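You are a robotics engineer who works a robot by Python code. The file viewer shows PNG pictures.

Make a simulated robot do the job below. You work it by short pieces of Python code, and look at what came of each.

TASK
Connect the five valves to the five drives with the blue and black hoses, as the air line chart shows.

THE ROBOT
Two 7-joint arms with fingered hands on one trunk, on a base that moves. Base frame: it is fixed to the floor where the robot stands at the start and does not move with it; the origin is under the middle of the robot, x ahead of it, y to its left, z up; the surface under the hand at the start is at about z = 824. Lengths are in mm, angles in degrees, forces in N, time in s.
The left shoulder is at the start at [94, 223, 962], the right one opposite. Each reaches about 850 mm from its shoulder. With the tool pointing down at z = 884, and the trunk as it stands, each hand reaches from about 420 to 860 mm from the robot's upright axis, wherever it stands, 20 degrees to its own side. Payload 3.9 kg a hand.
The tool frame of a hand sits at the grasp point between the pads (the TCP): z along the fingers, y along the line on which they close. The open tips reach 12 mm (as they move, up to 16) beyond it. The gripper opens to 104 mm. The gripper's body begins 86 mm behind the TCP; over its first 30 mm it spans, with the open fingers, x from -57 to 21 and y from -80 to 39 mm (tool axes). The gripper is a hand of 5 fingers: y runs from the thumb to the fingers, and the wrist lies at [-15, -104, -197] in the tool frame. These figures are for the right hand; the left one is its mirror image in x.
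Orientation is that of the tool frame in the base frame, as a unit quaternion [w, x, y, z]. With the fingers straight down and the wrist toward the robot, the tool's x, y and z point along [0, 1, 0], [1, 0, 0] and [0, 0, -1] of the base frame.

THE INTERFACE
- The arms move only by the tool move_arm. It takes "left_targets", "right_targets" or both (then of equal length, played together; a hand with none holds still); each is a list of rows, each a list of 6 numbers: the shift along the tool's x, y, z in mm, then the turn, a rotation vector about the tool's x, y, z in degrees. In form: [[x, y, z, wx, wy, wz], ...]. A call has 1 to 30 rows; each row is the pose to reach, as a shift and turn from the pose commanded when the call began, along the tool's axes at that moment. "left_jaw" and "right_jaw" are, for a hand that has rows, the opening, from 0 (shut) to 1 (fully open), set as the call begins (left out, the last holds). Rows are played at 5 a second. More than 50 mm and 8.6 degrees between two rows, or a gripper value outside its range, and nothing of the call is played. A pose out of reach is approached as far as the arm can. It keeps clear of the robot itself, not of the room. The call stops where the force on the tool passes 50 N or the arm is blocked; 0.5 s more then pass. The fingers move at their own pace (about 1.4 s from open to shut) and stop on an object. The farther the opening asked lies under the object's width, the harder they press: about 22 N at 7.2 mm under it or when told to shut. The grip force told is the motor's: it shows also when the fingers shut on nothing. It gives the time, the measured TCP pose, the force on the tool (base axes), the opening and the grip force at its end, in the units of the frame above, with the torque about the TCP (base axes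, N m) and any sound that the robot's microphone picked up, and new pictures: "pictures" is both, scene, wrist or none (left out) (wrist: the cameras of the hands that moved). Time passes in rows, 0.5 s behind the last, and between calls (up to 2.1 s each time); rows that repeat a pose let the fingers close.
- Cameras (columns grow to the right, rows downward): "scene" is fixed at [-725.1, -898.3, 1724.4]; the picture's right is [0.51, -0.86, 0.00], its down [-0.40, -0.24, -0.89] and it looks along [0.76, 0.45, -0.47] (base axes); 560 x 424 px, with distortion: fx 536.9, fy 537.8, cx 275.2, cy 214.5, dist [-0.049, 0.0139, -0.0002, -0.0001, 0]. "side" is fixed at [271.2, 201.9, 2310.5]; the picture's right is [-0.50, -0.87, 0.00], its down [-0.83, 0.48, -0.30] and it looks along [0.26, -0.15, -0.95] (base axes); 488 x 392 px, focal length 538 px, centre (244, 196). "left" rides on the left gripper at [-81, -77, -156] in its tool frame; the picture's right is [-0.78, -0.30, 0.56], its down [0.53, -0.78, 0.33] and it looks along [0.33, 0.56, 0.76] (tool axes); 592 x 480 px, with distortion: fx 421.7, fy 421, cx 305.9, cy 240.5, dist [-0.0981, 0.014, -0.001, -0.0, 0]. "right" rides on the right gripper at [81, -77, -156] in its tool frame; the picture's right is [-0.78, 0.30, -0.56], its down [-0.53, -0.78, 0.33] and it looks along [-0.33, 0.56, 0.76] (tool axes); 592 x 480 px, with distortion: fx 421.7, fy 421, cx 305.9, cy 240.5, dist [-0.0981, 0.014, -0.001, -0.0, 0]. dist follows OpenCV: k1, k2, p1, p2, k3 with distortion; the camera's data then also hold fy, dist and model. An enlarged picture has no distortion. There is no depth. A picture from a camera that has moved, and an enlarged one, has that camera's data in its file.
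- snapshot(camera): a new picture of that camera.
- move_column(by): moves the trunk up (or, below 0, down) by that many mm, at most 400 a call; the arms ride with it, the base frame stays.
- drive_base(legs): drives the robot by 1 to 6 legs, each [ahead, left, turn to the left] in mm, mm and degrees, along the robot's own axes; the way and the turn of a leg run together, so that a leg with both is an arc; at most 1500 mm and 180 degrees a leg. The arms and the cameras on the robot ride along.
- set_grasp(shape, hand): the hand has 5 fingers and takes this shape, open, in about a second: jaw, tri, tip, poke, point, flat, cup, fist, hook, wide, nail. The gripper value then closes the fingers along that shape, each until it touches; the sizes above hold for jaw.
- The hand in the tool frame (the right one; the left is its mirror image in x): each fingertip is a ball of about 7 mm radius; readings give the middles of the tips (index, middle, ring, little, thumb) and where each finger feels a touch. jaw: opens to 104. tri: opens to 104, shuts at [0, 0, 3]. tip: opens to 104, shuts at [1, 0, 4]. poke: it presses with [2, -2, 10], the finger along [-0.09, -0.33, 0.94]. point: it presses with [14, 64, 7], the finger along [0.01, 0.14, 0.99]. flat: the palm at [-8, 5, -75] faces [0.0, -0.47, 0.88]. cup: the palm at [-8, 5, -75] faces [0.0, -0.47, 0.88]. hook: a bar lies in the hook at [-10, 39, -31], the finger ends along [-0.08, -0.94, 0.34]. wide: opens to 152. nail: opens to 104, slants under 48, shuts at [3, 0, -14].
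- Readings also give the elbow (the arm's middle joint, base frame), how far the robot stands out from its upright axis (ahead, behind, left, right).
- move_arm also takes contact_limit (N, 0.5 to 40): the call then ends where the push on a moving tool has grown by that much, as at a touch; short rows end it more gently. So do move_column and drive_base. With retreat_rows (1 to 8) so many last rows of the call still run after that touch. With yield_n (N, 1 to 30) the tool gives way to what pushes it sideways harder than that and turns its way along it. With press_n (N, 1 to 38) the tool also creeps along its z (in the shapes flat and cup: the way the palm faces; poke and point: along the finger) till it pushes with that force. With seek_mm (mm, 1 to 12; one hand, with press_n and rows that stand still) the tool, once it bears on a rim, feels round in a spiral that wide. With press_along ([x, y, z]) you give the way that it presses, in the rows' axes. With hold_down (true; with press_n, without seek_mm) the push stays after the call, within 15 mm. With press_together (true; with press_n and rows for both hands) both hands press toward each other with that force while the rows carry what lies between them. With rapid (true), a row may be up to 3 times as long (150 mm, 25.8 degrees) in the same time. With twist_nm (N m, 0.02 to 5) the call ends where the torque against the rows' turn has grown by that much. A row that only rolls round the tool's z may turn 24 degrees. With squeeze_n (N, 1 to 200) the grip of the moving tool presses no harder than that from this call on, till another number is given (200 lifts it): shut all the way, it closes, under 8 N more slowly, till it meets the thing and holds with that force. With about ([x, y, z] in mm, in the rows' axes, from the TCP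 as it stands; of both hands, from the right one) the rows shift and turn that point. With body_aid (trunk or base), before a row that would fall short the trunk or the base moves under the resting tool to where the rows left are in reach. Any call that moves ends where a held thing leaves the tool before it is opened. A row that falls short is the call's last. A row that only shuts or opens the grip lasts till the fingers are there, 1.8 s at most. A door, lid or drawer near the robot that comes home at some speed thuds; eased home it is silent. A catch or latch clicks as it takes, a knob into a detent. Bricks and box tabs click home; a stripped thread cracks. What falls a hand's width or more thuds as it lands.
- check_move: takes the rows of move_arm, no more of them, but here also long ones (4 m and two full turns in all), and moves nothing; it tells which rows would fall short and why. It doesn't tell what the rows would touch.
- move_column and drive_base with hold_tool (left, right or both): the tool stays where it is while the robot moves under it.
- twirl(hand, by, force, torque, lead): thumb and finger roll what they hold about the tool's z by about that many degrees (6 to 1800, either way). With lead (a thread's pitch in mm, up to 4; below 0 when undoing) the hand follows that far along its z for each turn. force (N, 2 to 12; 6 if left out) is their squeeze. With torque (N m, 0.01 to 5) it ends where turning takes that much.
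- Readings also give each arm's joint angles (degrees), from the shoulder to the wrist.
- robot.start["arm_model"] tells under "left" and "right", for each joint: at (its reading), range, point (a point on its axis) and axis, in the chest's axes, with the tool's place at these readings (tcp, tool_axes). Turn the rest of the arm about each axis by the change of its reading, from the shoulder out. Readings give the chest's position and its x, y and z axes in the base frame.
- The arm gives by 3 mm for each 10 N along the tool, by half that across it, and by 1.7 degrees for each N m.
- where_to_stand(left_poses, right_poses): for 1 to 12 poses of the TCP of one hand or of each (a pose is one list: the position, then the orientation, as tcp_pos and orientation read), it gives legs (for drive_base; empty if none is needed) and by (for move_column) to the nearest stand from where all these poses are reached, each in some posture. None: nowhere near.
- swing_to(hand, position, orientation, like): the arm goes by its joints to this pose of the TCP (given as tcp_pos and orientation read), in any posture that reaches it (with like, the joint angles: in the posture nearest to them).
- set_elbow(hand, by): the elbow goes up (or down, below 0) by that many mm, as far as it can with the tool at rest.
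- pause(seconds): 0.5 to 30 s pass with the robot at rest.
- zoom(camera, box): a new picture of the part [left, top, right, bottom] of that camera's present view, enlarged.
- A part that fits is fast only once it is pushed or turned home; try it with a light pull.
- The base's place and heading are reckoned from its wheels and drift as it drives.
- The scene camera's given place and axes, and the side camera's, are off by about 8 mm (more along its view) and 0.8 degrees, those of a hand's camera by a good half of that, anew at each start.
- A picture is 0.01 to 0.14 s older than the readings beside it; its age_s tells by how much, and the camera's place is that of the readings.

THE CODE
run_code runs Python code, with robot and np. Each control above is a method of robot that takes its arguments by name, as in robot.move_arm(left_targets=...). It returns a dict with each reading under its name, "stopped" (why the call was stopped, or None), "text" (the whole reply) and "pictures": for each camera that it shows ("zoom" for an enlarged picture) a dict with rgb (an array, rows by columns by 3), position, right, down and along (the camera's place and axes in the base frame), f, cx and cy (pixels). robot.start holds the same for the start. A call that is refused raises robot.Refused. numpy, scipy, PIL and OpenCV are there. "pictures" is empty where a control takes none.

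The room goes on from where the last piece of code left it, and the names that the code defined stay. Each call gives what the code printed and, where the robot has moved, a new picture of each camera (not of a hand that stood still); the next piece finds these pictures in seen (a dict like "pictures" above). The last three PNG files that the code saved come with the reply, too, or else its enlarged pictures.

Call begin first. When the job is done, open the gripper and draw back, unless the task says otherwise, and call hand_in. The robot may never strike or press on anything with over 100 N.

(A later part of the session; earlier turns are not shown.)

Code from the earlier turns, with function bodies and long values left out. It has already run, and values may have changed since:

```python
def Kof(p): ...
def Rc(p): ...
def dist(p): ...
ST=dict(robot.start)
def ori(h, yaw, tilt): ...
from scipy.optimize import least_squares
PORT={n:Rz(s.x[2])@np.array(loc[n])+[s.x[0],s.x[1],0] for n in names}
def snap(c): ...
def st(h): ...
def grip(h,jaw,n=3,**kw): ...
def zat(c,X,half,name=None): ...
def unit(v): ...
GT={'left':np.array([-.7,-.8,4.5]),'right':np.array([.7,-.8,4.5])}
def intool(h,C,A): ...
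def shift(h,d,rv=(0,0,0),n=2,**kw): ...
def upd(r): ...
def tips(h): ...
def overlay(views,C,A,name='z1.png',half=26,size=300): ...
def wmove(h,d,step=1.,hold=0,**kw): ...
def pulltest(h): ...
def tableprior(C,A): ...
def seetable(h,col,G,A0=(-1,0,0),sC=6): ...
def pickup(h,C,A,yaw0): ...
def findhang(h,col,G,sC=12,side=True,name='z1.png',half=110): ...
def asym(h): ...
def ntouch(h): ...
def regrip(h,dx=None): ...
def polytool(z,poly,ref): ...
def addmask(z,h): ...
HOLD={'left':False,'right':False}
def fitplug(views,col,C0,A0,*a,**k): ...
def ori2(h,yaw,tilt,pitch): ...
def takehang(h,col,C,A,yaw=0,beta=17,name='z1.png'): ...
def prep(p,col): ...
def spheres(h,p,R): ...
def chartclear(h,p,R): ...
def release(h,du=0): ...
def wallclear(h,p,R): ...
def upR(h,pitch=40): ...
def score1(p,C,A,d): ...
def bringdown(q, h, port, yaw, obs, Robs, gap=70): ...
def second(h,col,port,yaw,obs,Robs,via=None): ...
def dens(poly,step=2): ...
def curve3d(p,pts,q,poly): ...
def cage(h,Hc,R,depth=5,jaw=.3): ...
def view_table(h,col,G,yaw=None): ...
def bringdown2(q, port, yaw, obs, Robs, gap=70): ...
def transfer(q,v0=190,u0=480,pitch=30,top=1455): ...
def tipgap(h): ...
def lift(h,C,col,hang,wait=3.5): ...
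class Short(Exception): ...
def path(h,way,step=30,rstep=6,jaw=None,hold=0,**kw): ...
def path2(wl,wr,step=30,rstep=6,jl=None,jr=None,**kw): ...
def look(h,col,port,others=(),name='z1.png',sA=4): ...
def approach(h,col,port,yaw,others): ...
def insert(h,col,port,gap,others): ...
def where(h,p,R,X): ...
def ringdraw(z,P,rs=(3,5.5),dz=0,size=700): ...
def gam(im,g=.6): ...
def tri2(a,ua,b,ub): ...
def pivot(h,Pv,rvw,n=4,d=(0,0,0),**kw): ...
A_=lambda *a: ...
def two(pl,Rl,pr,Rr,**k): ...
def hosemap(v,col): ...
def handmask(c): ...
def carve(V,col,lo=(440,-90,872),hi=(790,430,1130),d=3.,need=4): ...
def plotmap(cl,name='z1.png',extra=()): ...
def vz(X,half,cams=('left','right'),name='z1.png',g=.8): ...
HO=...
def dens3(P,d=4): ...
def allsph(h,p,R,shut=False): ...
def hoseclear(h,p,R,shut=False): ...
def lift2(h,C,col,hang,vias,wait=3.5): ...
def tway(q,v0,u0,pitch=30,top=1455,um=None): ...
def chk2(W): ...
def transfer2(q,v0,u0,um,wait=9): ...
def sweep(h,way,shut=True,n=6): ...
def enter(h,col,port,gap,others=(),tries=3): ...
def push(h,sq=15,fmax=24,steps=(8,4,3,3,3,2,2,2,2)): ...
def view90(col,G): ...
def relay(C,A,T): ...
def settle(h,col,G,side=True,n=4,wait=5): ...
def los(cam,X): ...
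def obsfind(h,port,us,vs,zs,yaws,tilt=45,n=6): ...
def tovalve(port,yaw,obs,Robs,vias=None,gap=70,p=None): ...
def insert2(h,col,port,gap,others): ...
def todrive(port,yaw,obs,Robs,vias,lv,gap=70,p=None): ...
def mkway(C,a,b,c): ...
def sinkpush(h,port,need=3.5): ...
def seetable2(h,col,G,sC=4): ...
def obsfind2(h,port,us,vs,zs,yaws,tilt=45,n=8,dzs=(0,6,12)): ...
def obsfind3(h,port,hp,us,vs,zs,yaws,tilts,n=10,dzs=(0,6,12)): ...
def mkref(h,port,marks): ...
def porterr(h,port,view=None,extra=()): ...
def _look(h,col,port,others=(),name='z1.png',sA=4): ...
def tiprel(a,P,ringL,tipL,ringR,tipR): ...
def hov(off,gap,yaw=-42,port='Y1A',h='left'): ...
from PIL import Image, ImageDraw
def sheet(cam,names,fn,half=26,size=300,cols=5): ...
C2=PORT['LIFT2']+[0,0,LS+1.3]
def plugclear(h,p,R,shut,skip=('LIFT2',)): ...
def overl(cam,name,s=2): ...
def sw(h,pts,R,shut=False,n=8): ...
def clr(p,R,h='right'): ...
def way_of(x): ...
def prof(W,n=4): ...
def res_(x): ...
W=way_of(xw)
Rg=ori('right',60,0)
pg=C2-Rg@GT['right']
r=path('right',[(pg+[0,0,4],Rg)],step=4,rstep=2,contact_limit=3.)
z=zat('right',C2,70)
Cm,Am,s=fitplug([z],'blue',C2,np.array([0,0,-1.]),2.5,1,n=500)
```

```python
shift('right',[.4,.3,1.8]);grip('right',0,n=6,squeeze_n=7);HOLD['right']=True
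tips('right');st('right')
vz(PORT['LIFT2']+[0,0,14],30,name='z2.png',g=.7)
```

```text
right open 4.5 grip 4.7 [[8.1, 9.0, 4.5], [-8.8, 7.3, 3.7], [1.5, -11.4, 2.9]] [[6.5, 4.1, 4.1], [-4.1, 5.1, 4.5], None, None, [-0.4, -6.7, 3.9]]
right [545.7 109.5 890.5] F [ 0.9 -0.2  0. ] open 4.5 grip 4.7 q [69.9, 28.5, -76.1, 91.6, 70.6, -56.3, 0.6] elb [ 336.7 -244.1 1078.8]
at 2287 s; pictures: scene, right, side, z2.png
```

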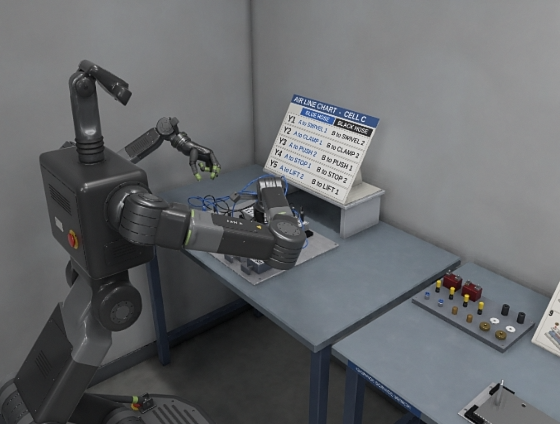

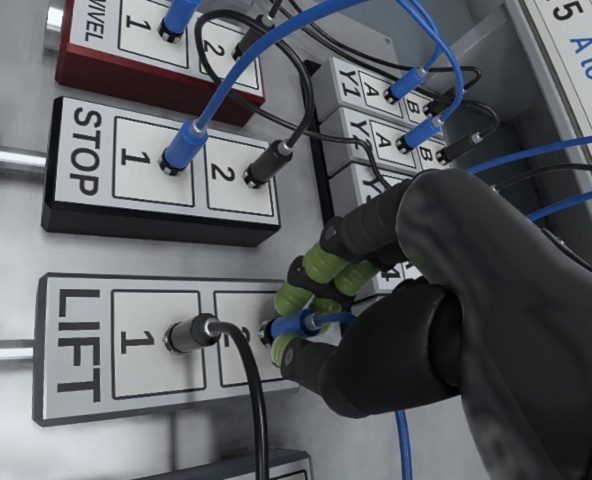

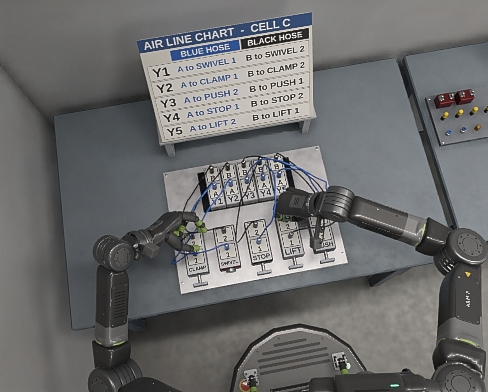

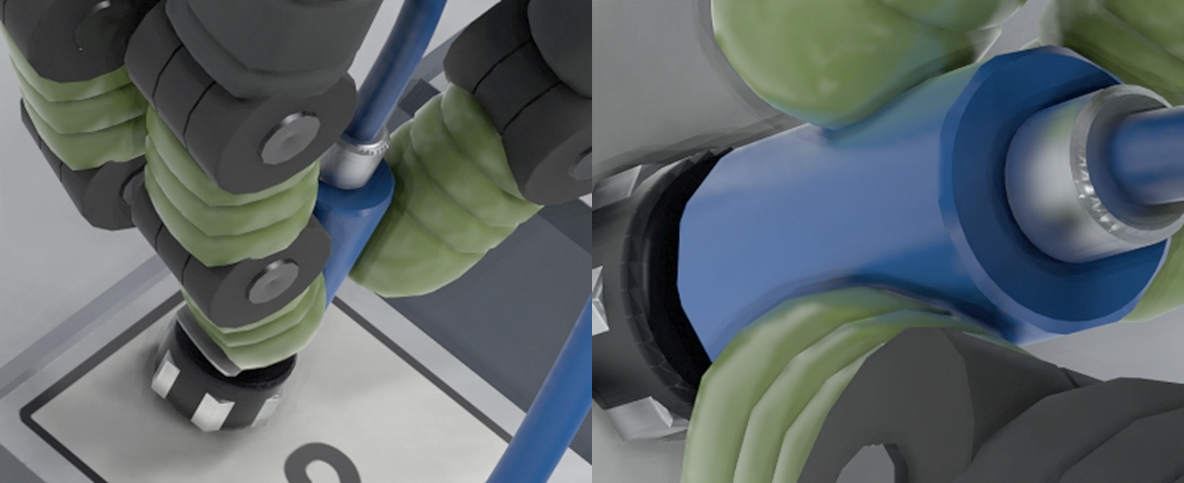

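```python
ok=push('right',fmax=14,steps=(3,2,2,2,2))
print(ok);tips('right');st('right')
vz(PORT['LIFT2']+[0,0,10],30,name='z2.png',g=.7)
```

```text
push 3 went 0.5 F [-0.4 -1.4  3.3] grip 14.8 4.0 [] 
   push 5 went 0.5 F [-2.3 -0.5  6.8] grip 14.9 3.8 [] 
   push 7 went 0.7 F [-1.8 -1.2 10.9] grip 15.2 3.9 [] 
   push 9 went 2.9 F [-1.4 -1.5 10. ] grip 15.5 3.9 [] 
   push 11 went 2.4 F [-0.7 -2.1  9.6] grip 15.2 3.9 [] 
False
right open 3.9 grip 15.2 [[8.9, 6.7, 3.2], [-8.6, 4.8, 3.9], [0.1, -11.1, 2.1]] [[4.9, 4.0, 2.9], [-4.9, 4.1, 4.8], None, None, [-0.2, -6.4, 3.8]]
right [546.5 110.7 887.9] F [-0.7 -2.1  9.6] open 3.9 grip 15.2 q [69.3, 28.3, -76.1, 91.1, 70.1, -55.5, 0.2] elb [ 339.6 -242.1 1074.3]
at 2292 s; pictures: scene, right, side, z2.png
```

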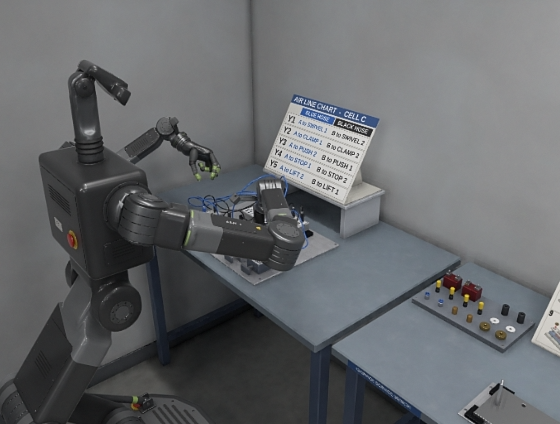

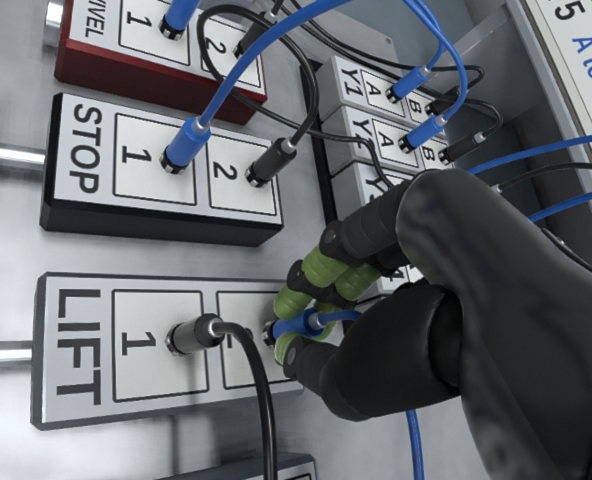

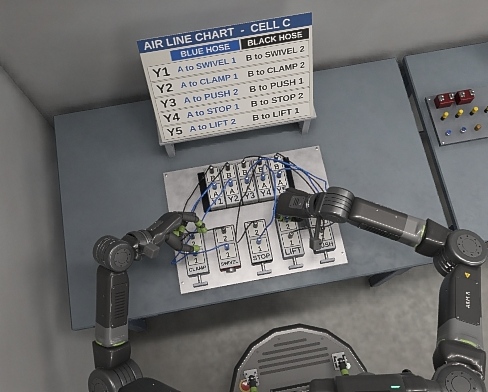

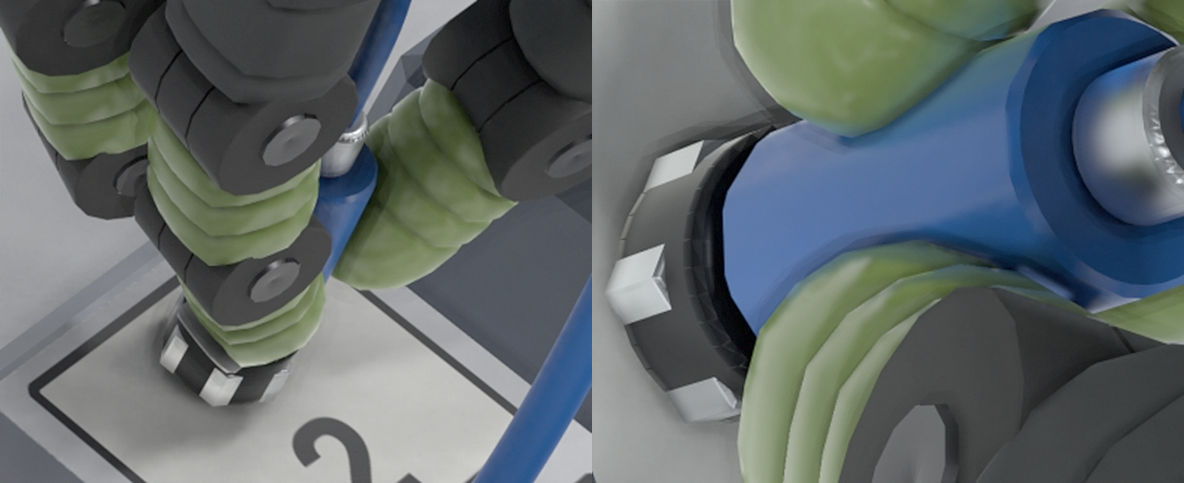

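```python
ok=push('right',fmax=17,steps=(3,3,2,2))
print(ok);tips('right');st('right')
vz(PORT['LIFT2']+[0,0,10],30,name='z2.png',g=.7)
```

```text
push 3 went 2.4 F [-1.2 -1.9 13.8] grip 14.3 4.0 [] 
   push 6 went 3.2 F [-0.4 -2.4 17.2] grip 14.7 5.4 [] 
False
right open 5.4 grip 14.7 [[9.2, 6.0, 2.9], [-8.6, 4.7, 2.4], [0.1, -11.1, 2.1]] [[5.5, 2.8, 2.7], [-5.6, 3.2, 7.0], None, None, [-0.3, -6.5, 2.3]]
right [544.7 110.1 884.5] F [-0.4 -2.4 17.2] open 5.4 grip 14.7 q [69.0, 28.3, -76.1, 91.2, 69.6, -55.0, 0.2] elb [ 339.2 -244.4 1075.2]
at 2295 s; pictures: scene, side, z2.png
```

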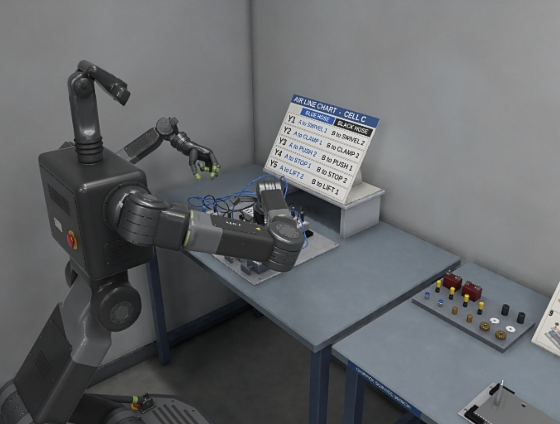

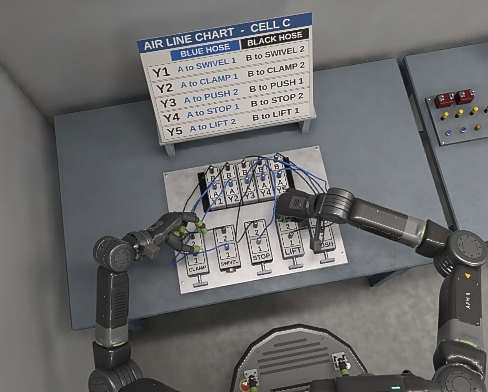

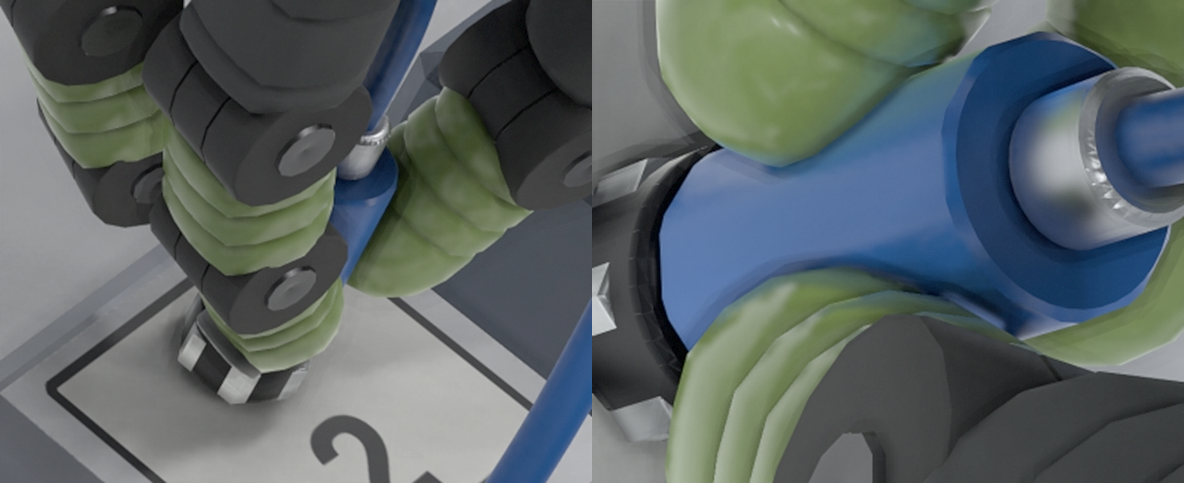

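```python
print(pulltest('right'));st('right')
grip('right',.28,n=4);HOLD['right']=False
tips('right');st('right')
vz(PORT['LIFT2']+[0,0,10],30,name='z2.png',g=.7)
```

```text
pull -4.5 rose 1.1 []
True
right [545.3 107.9 886.6] F [ 4.5  2.2 -1.4] open 3.3 grip 15.4 q [70.1, 29.0, -77.1, 92.0, 70.2, -55.3, 0.9] elb [ 333.2 -243.9 1081.2]
right open 30.1 grip 0.0 [[9.0, 22.7, 4.2], [-8.1, 21.6, 2.8], [-0.3, -23.8, 3.1]] None
right [546.1 108.  888.4] F [ 0.7  0.  -0.3] open 30.1 grip 0.0 q [70.1, 28.8, -77.0, 91.7, 70.3, -55.4, 0.8] elb [ 336.1 -244.2 1079. ]
at 2302 s; pictures: scene, right, side, z2.png
```

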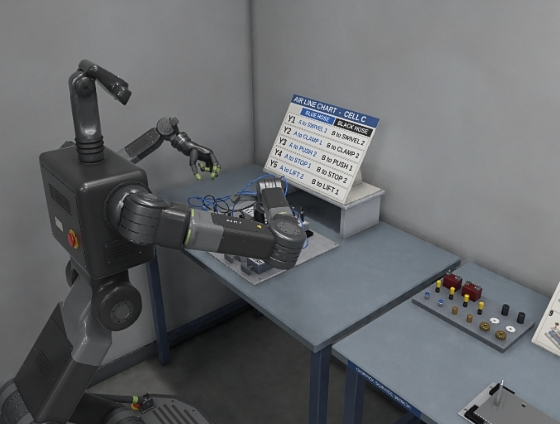

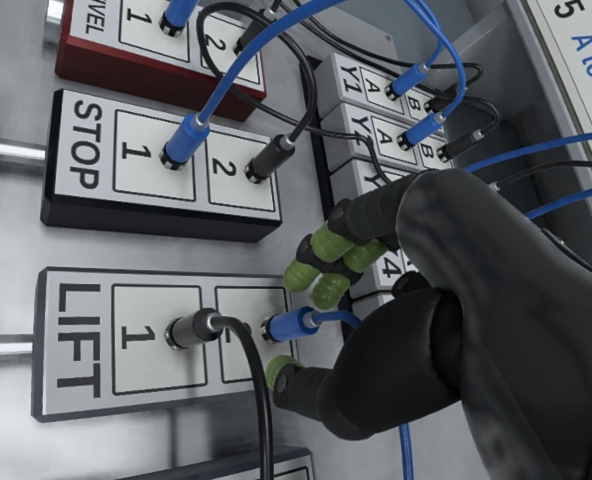

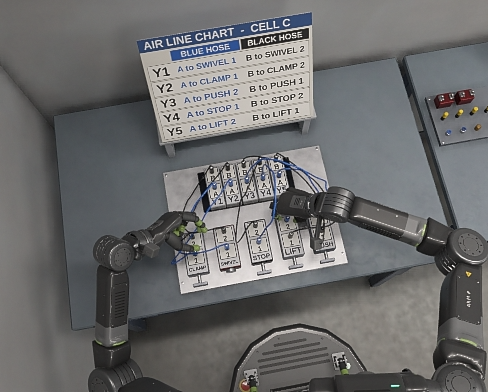

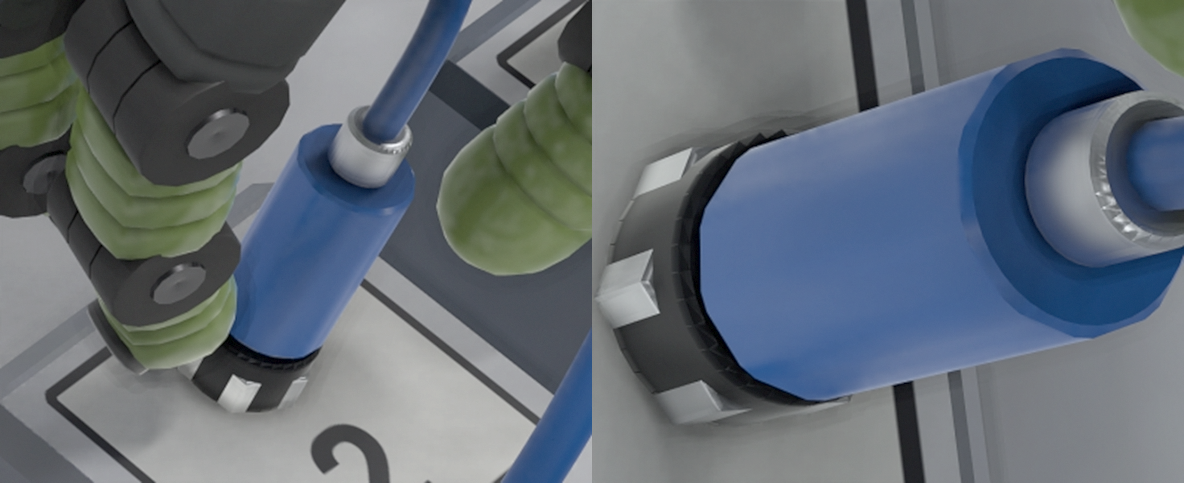

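```python
r=path('right',[W[1]],step=5,rstep=3,contact_limit=3.);print(r['stopped']);st('right')
if not r['stopped']:
    r=path('right',[W[2]],step=6,rstep=3,contact_limit=3.);print(r['stopped']);st('right')
if not r['stopped']:
    r=path('right',[W[3],W[4],W[5]],step=10,contact_limit=3.);print(r['stopped']);st('right')
sheet('left',['Y3B','Y4B','Y5B','LIFT2','PUSH2','Y3A','Y4A','Y5A','LIFT1','PUSH1'],'s1.png',half=22)
```

```text
None
right [540.3 108.5 919. ] F [ 0.8  0.3 -0.5] open 30.1 grip 0.0 q [70.7, 30.4, -73.5, 92.9, 76.6, -56.1, -0.7] elb [ 336.9 -252.1 1087.5]
None
right [527.9 109.5 951. ] F [0.7 0.5 0.6] open 30.1 grip 0.1 q [63.0, 36.6, -64.7, 96.7, 90.5, -46.4, -15.2] elb [ 305.6 -285.2 1059.5]
None
right [ 531.6  109.4 1098.4] F [ 0.1 -0.4 -0.1] open 30.1 grip 0.0 q [78.4, 35.0, -59.8, 94.9, 99.8, -59.4, -7.8] elb [ 331.2 -280.1 1131.3]
at 2311 s; pictures: scene, right, side, s1.png
```

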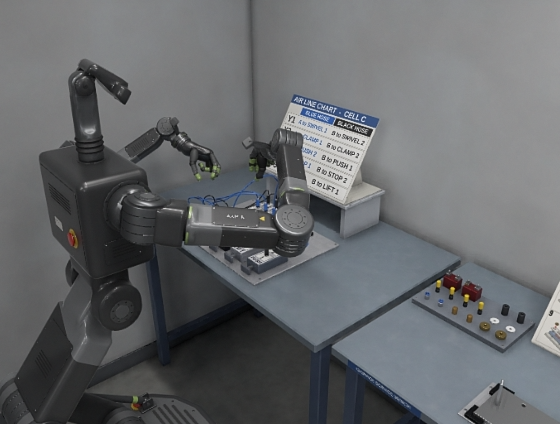

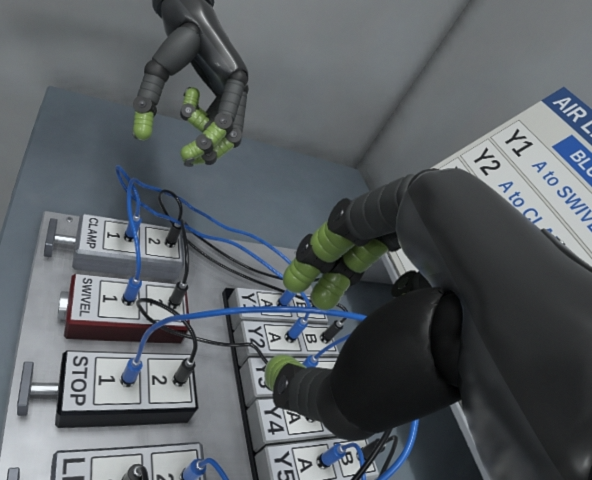

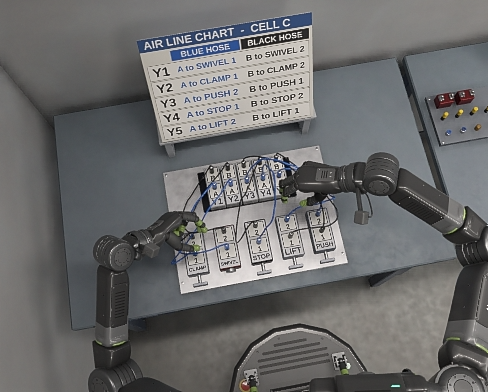

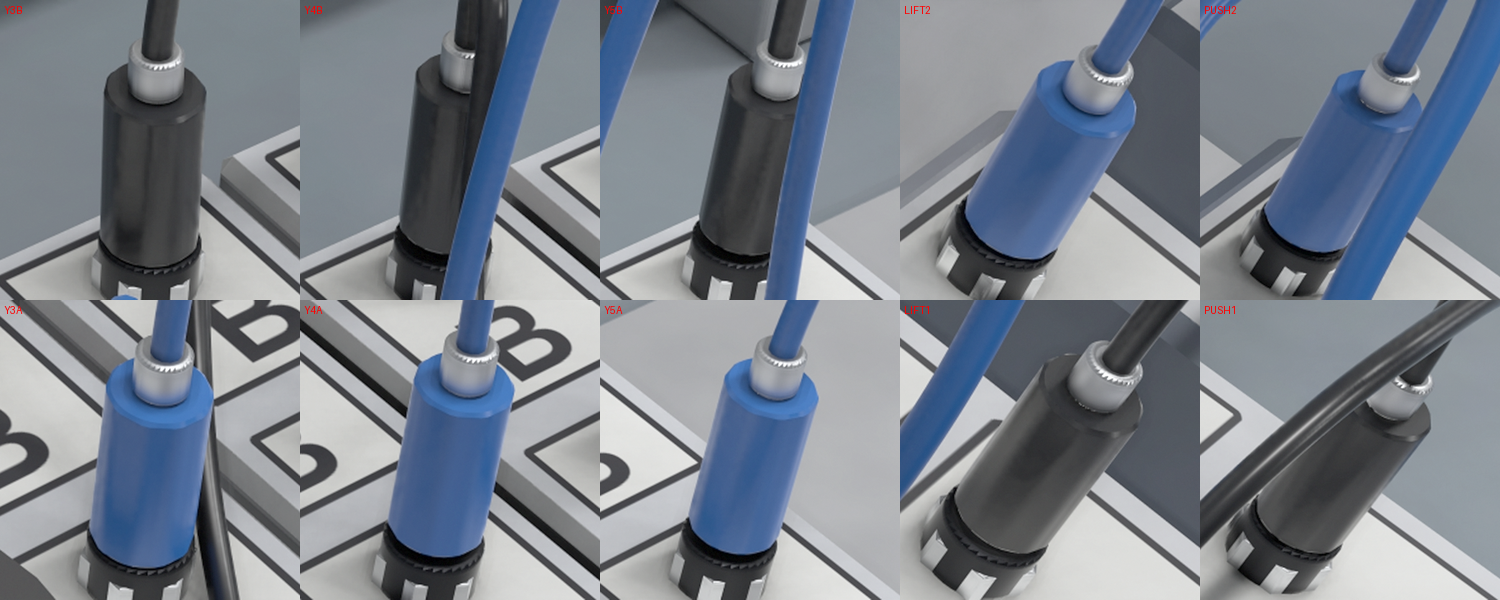

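```python
import cv2
def upright(cam,n,half=14,s=18,zc=1.):
    X=PORT[n]+np.array([0,0,zc]);z=zat(cam,X,half+8)
    d=X-z['position'];d[2]=0;d=unit(d);ex=np.cross(d,[0,0,1.])
    a=np.arange(-half,half,1/s);U,V=np.meshgrid(a,a)
    G=(X-d*6.5)[None,None]+U[...,None]*ex-V[...,None]*np.array([0,0,1.])
    Xc=(G-z['position'])@np.stack([z['right'],z['down'],z['along']],1)
    px=z['f']*Xc[...,0]/Xc[...,2]+z['cx'];py=z['f']*Xc[...,1]/Xc[...,2]+z['cy']
    im=cv2.remap(z['rgb'],px.astype(np.float32),py.astype(np.float32),cv2.INTER_CUBIC)
    im=((im/255.)**.55*255).astype(np.uint8)
    for k in range(0,2*half): cv2.line(im,(0,k*s),(10 if k%5 else 22,k*s),(255,0,0),1)
    v=X-z['position'];th=np.degrees(np.arccos(-v[2]/np.linalg.norm(v)))
    cv2.putText(im,f'{n} {th:.0f}',(30,20),0,.6,(255,0,0),2);return im
def usheet(cam,names,fn,cols=3):
    I=[upright(cam,n) for n in names]
    while len(I)%cols: I.append(np.zeros_like(I[0]))
    Image.fromarray(np.vstack([np.hstack(I[i:i+cols]) for i in range(0,len(I),cols)])).save(fn)
usheet('left',['Y3A','Y4A','Y5A','Y3B','Y4B','Y5B'],'s1.png')
usheet('left',['STOP2','LIFT2','PUSH2','STOP1','LIFT1','PUSH1'],'s2.png')
```

```text
at 2311 s; pictures: s1.png, s2.png
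```

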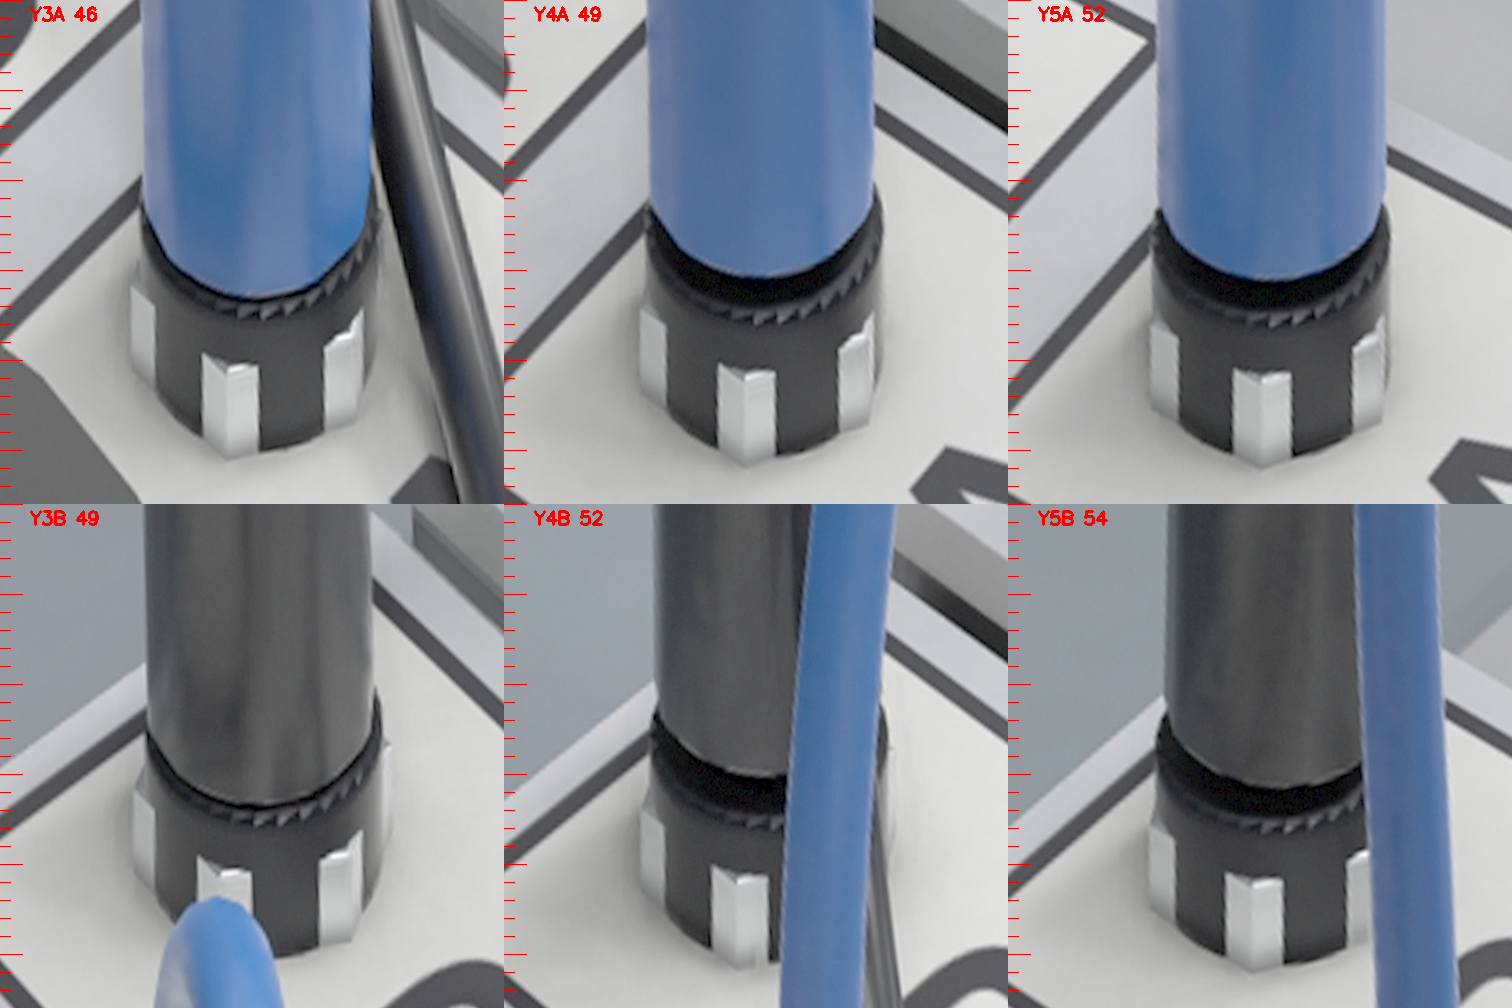

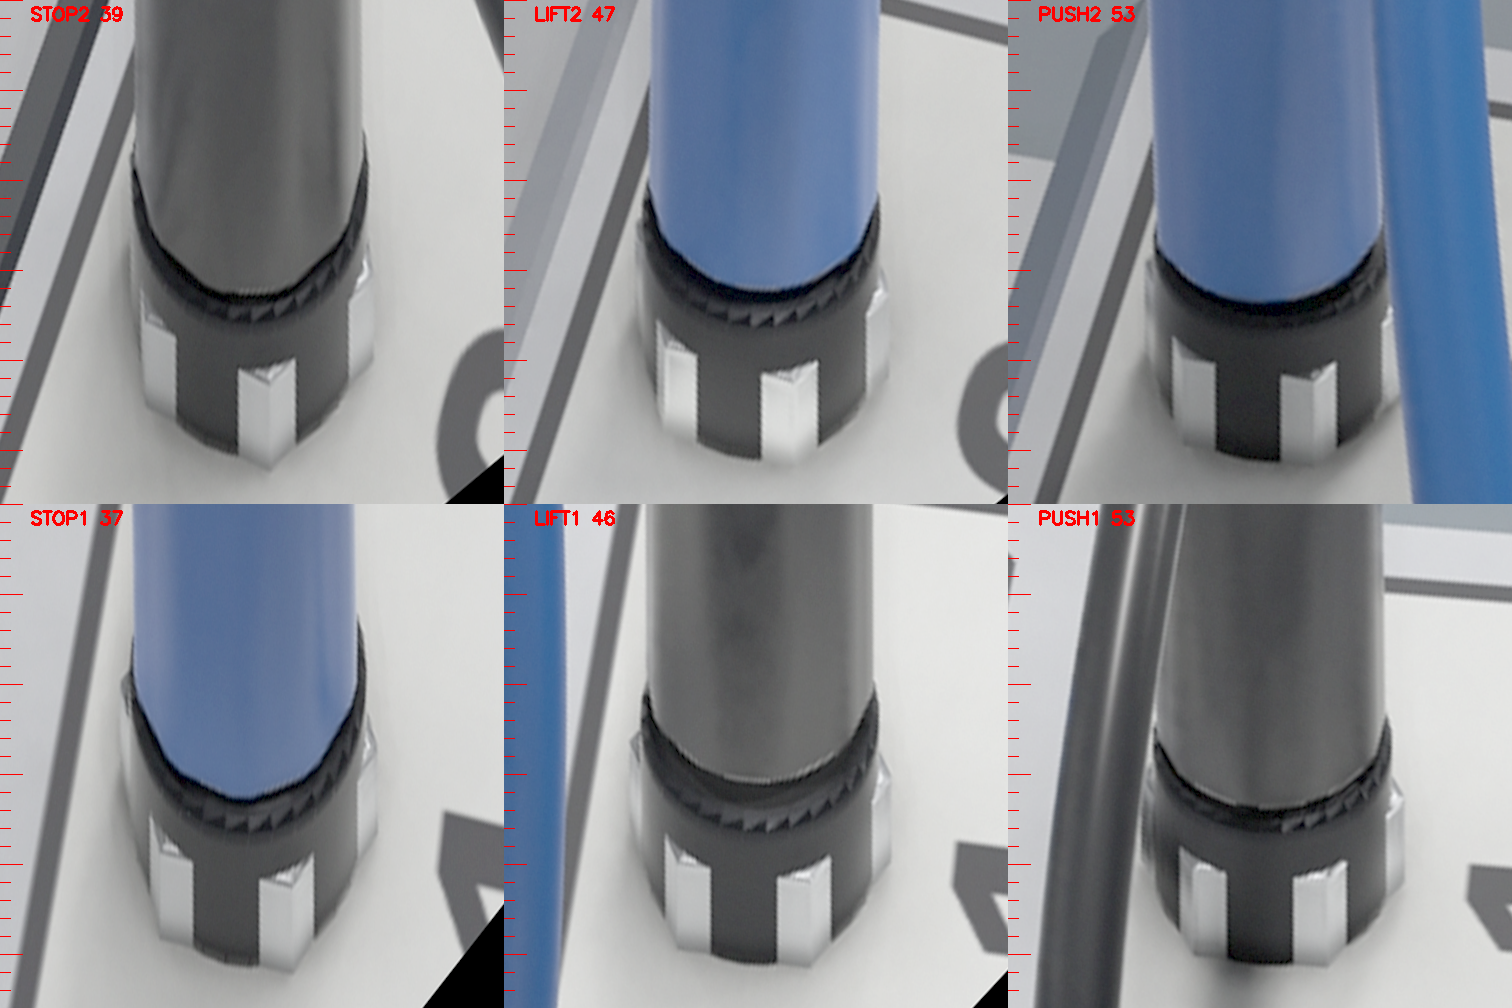

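```python
VV=[snap('left'),snap('side'),snap('right')]
r=path('right',[(A_(500,20,1120),ori2('right',35,25,10)),(A_(540,-50,1110),ori('right',0,42))],step=20,contact_limit=6.);print(r['stopped']);st('right')
VV.append(snap('right'))
r=path('left',[(A_(490,420,1060),ori('left',-15,45)),(A_(470,520,1030),ori('left',-25,45))],step=20,contact_limit=6.);print(r['stopped']);st('left')
VV.append(snap('left'))
usheet('left',['Y1A','Y1B','CLAMP1','CLAMP2','Y2A','Y2B','SWIVEL1','SWIVEL2'],'s1.png',cols=4)
```

```text
None
right [ 539.1  -49.8 1111.3] F [ 0.2  0.5 -0.2] open 30.1 grip 0.1 q [76.4, 62.7, -58.9, 111.2, 84.8, -55.4, 61.7] elb [ 223.9 -389.7 1151.6]
None
left [ 467.9  518.9 1029.5] F [-0.4  0.4 -0.3] open 30.3 grip 0.2 q [32.4, 60.0, -1.4, 76.5, 109.8, -94.1, -6.9] elb [ 160.2  624.7 1055.7]
at 2328 s; pictures: scene, right, left, side
```

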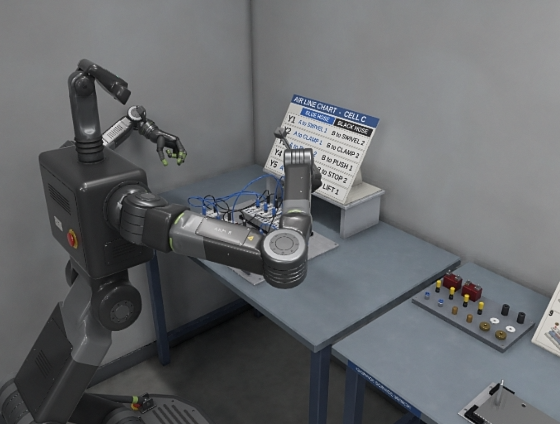

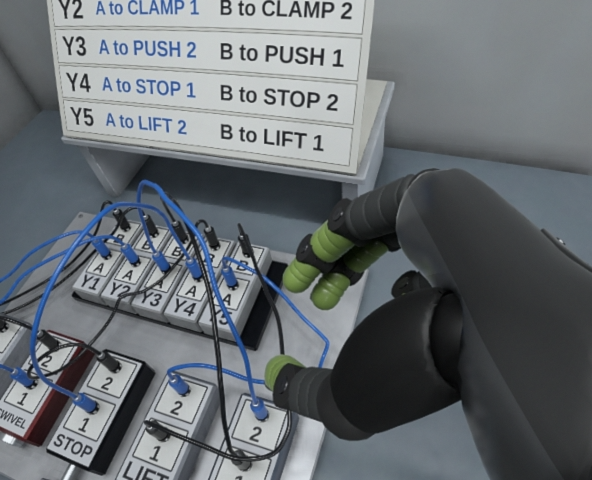

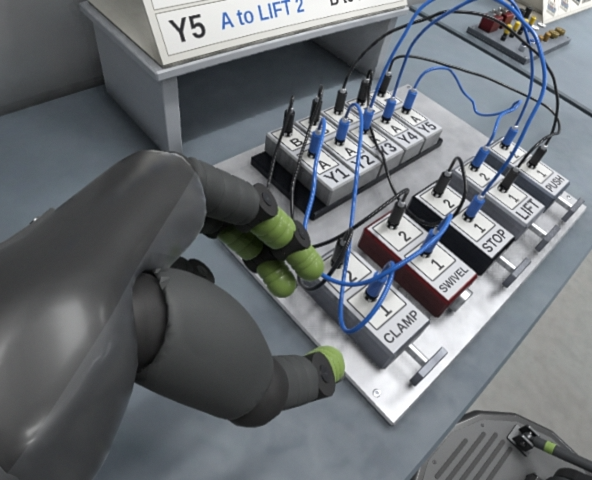

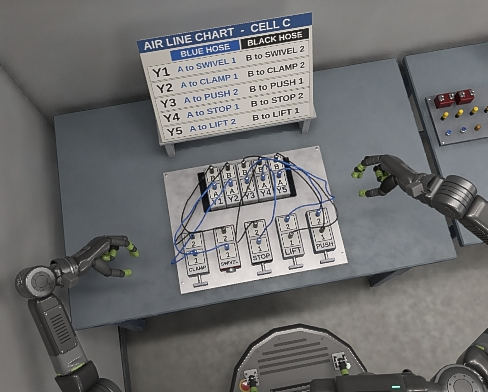

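```python
usheet('left',['Y1A','Y1B','Y2A','Y2B'],'s1.png',cols=2)
usheet('left',['CLAMP1','CLAMP2','SWIVEL1','SWIVEL2'],'s2.png',cols=2)
```

```text
at 2328 s; pictures: s1.png, s2.png
```

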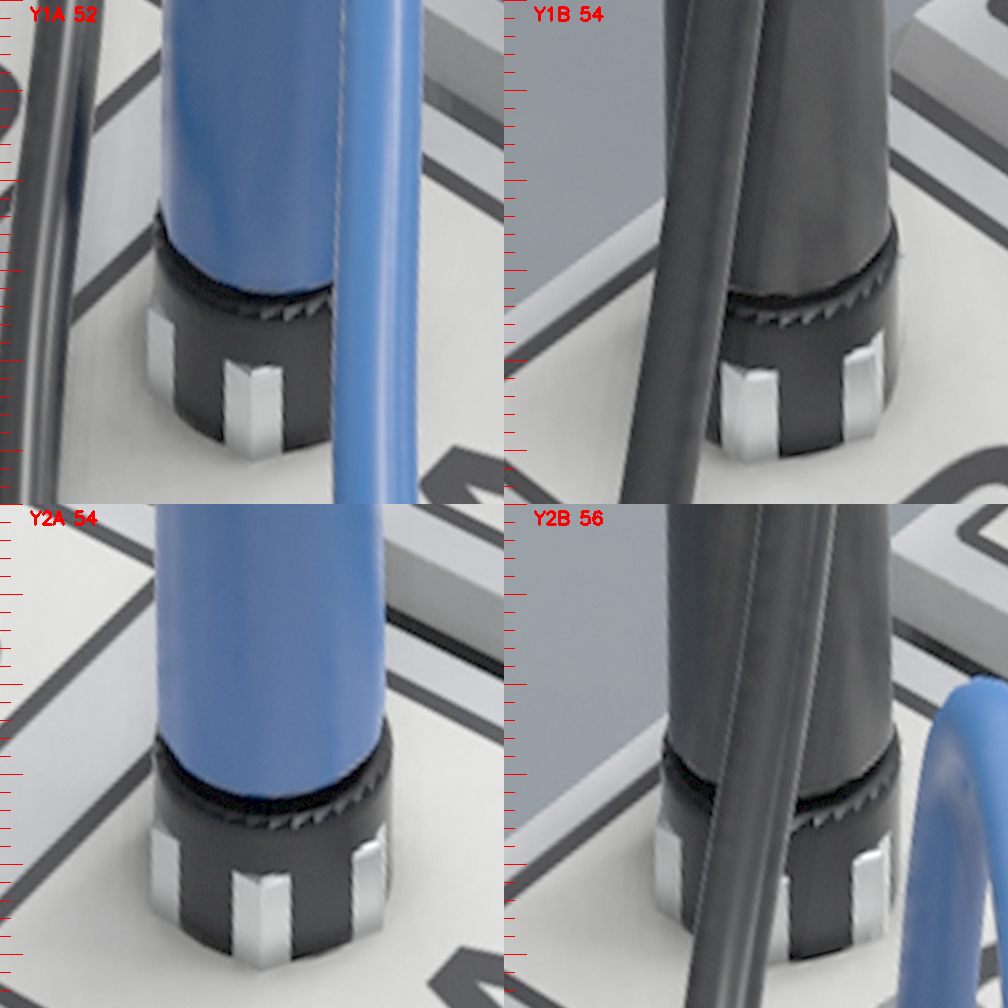

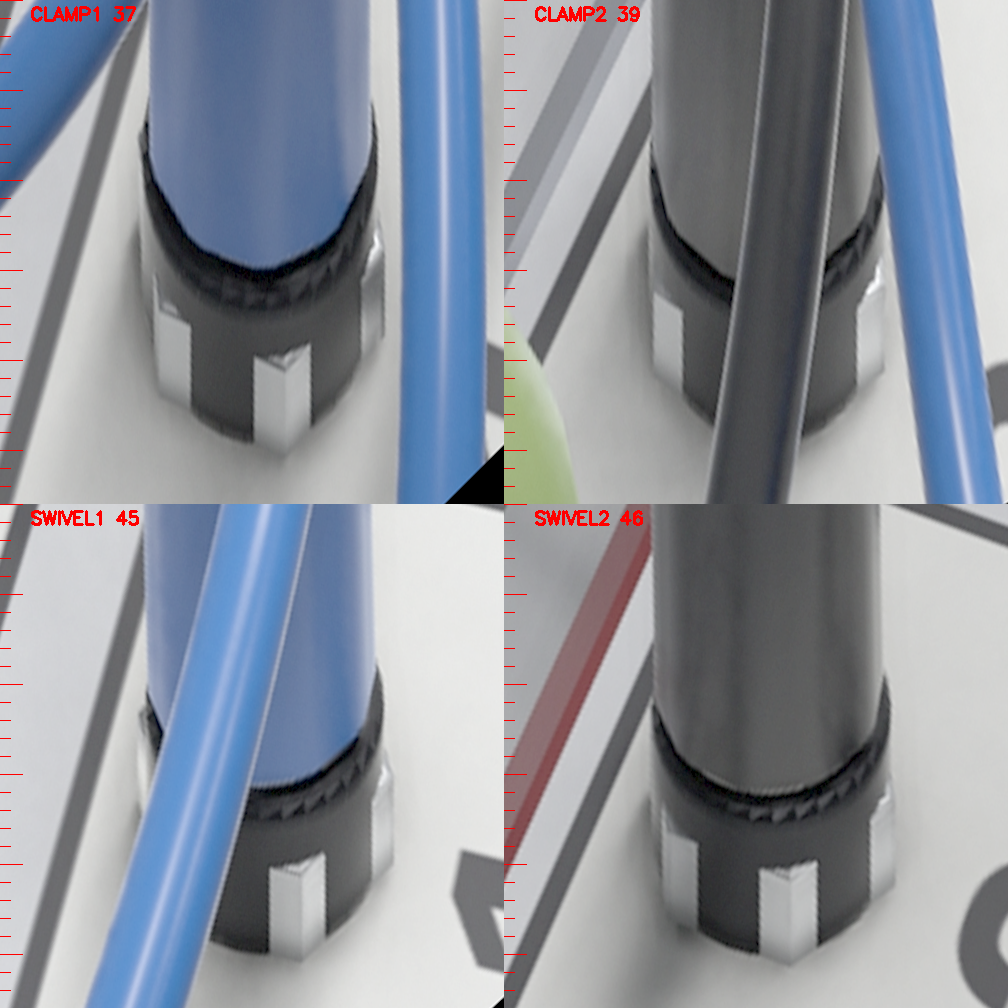

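```python
r=path('right',[(A_(600,-90,1060),ori2('right',45,30,10))],step=20,contact_limit=6.);print(r['stopped']);st('right')
VV.append(snap('right'))
r=path('left',[(A_(520,450,1060),ori('left',-25,45)),(A_(640,400,1040),ori2('left',-45,45,10))],step=20,contact_limit=6.);print(r['stopped']);st('left')
VV.append(snap('left'))
VV[1]=snap('side')
print([v['cam'] for v in VV])
```

```text
None
right [ 598.6  -89.5 1060.4] F [-0.3  0.3  0.7] open 30.1 grip 0.0 q [74.7, 45.2, -53.8, 68.0, 114.9, -75.3, -20.1] elb [ 296.1 -327.7 1123.6]
Traceback (most recent call last):
  File "code271", line 3, in <module>
    r=path('left',[(A_(520,450,1060),ori('left',-25,45)),(A_(640,400,1040),ori2('left',-45,45,10))],step=20,contact_limit=6.);print(r['stopped']);st('left')
  File "code109", line 8, in path
    if not t.startswith('every'): raise Short(t[:300])
                                  ^^^^^^^^^^^^^^^^^^^^
Short: left hand would fall short: row 2 (row 2: the arm is stretched; short by 15.0 mm and 3.0 degrees; the last pose is in reach with the trunk moved by -100.0 mm; with body_aid the robot looks for a place from which the rows are in reach)
left fingertips at the last pose, as now bent (base frame): [[738
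at 2332 s; pictures: scene, right, side
```

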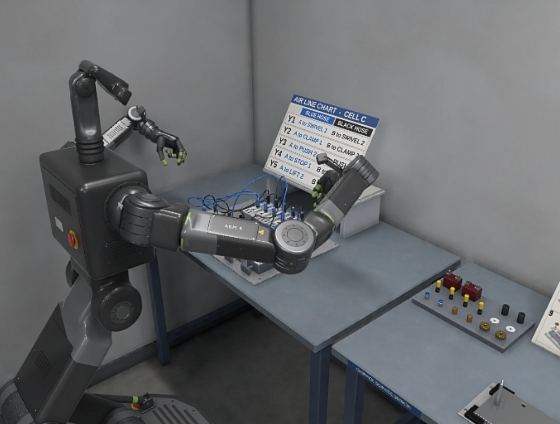

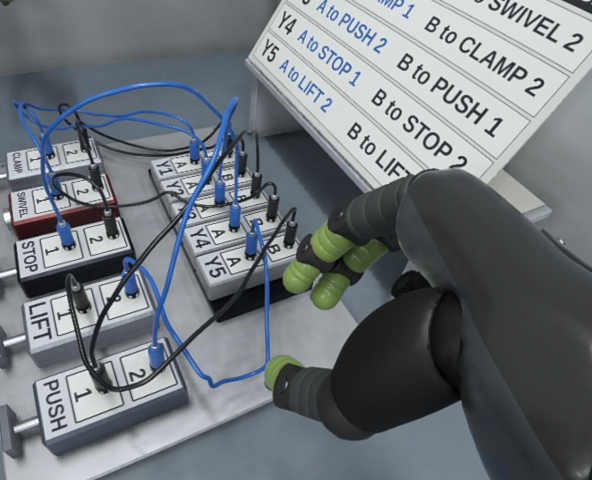

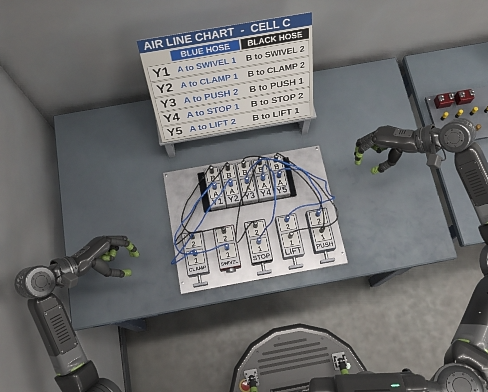

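```python
r=path('left',[(A_(520,450,1060),ori('left',-20,45)),(A_(590,380,1060),ori('left',-20,45))],step=20,contact_limit=6.);print(r['stopped']);st('left')
VV.append(snap('left'))
from scipy.ndimage import distance_transform_edt, map_coordinates
from scipy.interpolate import CubicSpline
def pjd(v,X):
    Xc=(X-v['position'])@Rc(v);x=Xc[:,0]/Xc[:,2];y=Xc[:,1]/Xc[:,2];r2=x*x+y*y;k=dist(v);f=1+k[0]*r2+k[1]*r2*r2;K=Kof(v)
    return K[0,0]*x*f+K[0,2],K[1,1]*y*f+K[1,2],(Xc[:,2]>40)&(r2<1.3),Xc[:,2]/K[0,0]
def prepv(V):
    o=[]
    for v in V:
        hm=handmask(v['cam']) if v['cam'] in('left','right') else np.zeros(v['rgb'].shape[:2],bool)
        o.append((v,hm,{c:distance_transform_edt(cv2.erode((hosemap(v,c)>.6).astype(np.uint8),np.ones((2,2)))==0) for c in('blue','black')}))
    return o
def resamp(P,n):
    P=np.array(P,float);s=np.r_[0,np.cumsum(np.linalg.norm(np.diff(P,axis=0),axis=1))];t=np.linspace(0,s[-1],n)
    return CubicSpline(s,P,bc_type='natural')(t)
def fithose(name,col,PV,n=14):
    P0=resamp(HO[name],n);t=np.arange(n);tt=np.linspace(0,n-1,70)
    def cur(x): 
        P=P0.copy();P[1:-1]+=x.reshape(-1,3);return P
    def f(x,cap):
        P=cur(x);Q=CubicSpline(t,P,bc_type='natural')(tt);o=[]
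        for v,hm,D in PV:
            px,py,ok,mm=pjd(v,Q);H,Wd=hm.shape;ok&=(px>1)&(px<Wd-2)&(py>1)&(py<H-2);px=np.clip(px,0,Wd-1);py=np.clip(py,0,H-1);ok&=~hm[py.astype(int),px.astype(int)]
            d=map_coordinates(D[col],[py,px],order=1)*mm*(.5 if v['cam']=='side' else 1);o.append(ok*d/np.sqrt(1+(d/cap)**2))
        L=np.linalg.norm(np.diff(P,axis=0),axis=1)
        return np.r_[np.concatenate(o),.06*x,.15*np.diff(np.vstack([[0,0,0],x.reshape(-1,3),[0,0,0]]),2,axis=0).ravel(),.15*(L-L.mean())]
    x=np.zeros((n-2)*3)
    for cap in (15,6,3): x=least_squares(f,x,args=(cap,),diff_step=None,x_scale=3,max_nfev=40).x
    return CubicSpline(t,cur(x),bc_type='natural')(np.linspace(0,n-1,28))
COL={'STOP1':'blue','PUSH2':'blue','LIFT2':'blue','PUSH1':'black','LIFT1':'black','STOP2':'black'}
PV=prepv(VV);HO_old=dict(HO)
for n,c in COL.items(): HO[n]=fithose(n,c,PV)
def ovs(V,fn,s=1.3,cols=2):
    I=[]
    for v in V:
        im=Image.fromarray(v['rgb']).resize((int(592*s),int(480*s)),Image.LANCZOS);d=ImageDraw.Draw(im)
        for n,c in (('STOP1','red'),('PUSH1','orange'),('PUSH2','magenta'),('LIFT1','lime'),('LIFT2','yellow'),('STOP2','cyan')):
            px,py,ok,_=pjd(v,dens3(HO[n],10))
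            for x,y in zip(px[ok]*s,py[ok]*s): d.ellipse([x-1.2,y-1.2,x+1.2,y+1.2],fill=c)
        I.append(np.array(im))
    Image.fromarray(np.vstack([np.hstack(I[i:i+cols]) for i in range(0,len(I),cols)])).save(fn)
ovs([VV[0],VV[3]],'s1.png');ovs([VV[5],VV[6]],'s2.png')
```

```text
None
left [ 592.3  378.8 1058. ] F [-0.8 -1.  -0.7] open 30.3 grip 0.1 q [56.2, 41.7, -19.1, 73.4, 92.4, -85.6, 9.3] elb [ 271.2  556.6 1050.2]
at 2340 s; pictures: scene, left, side, s1.png, s2.png
```

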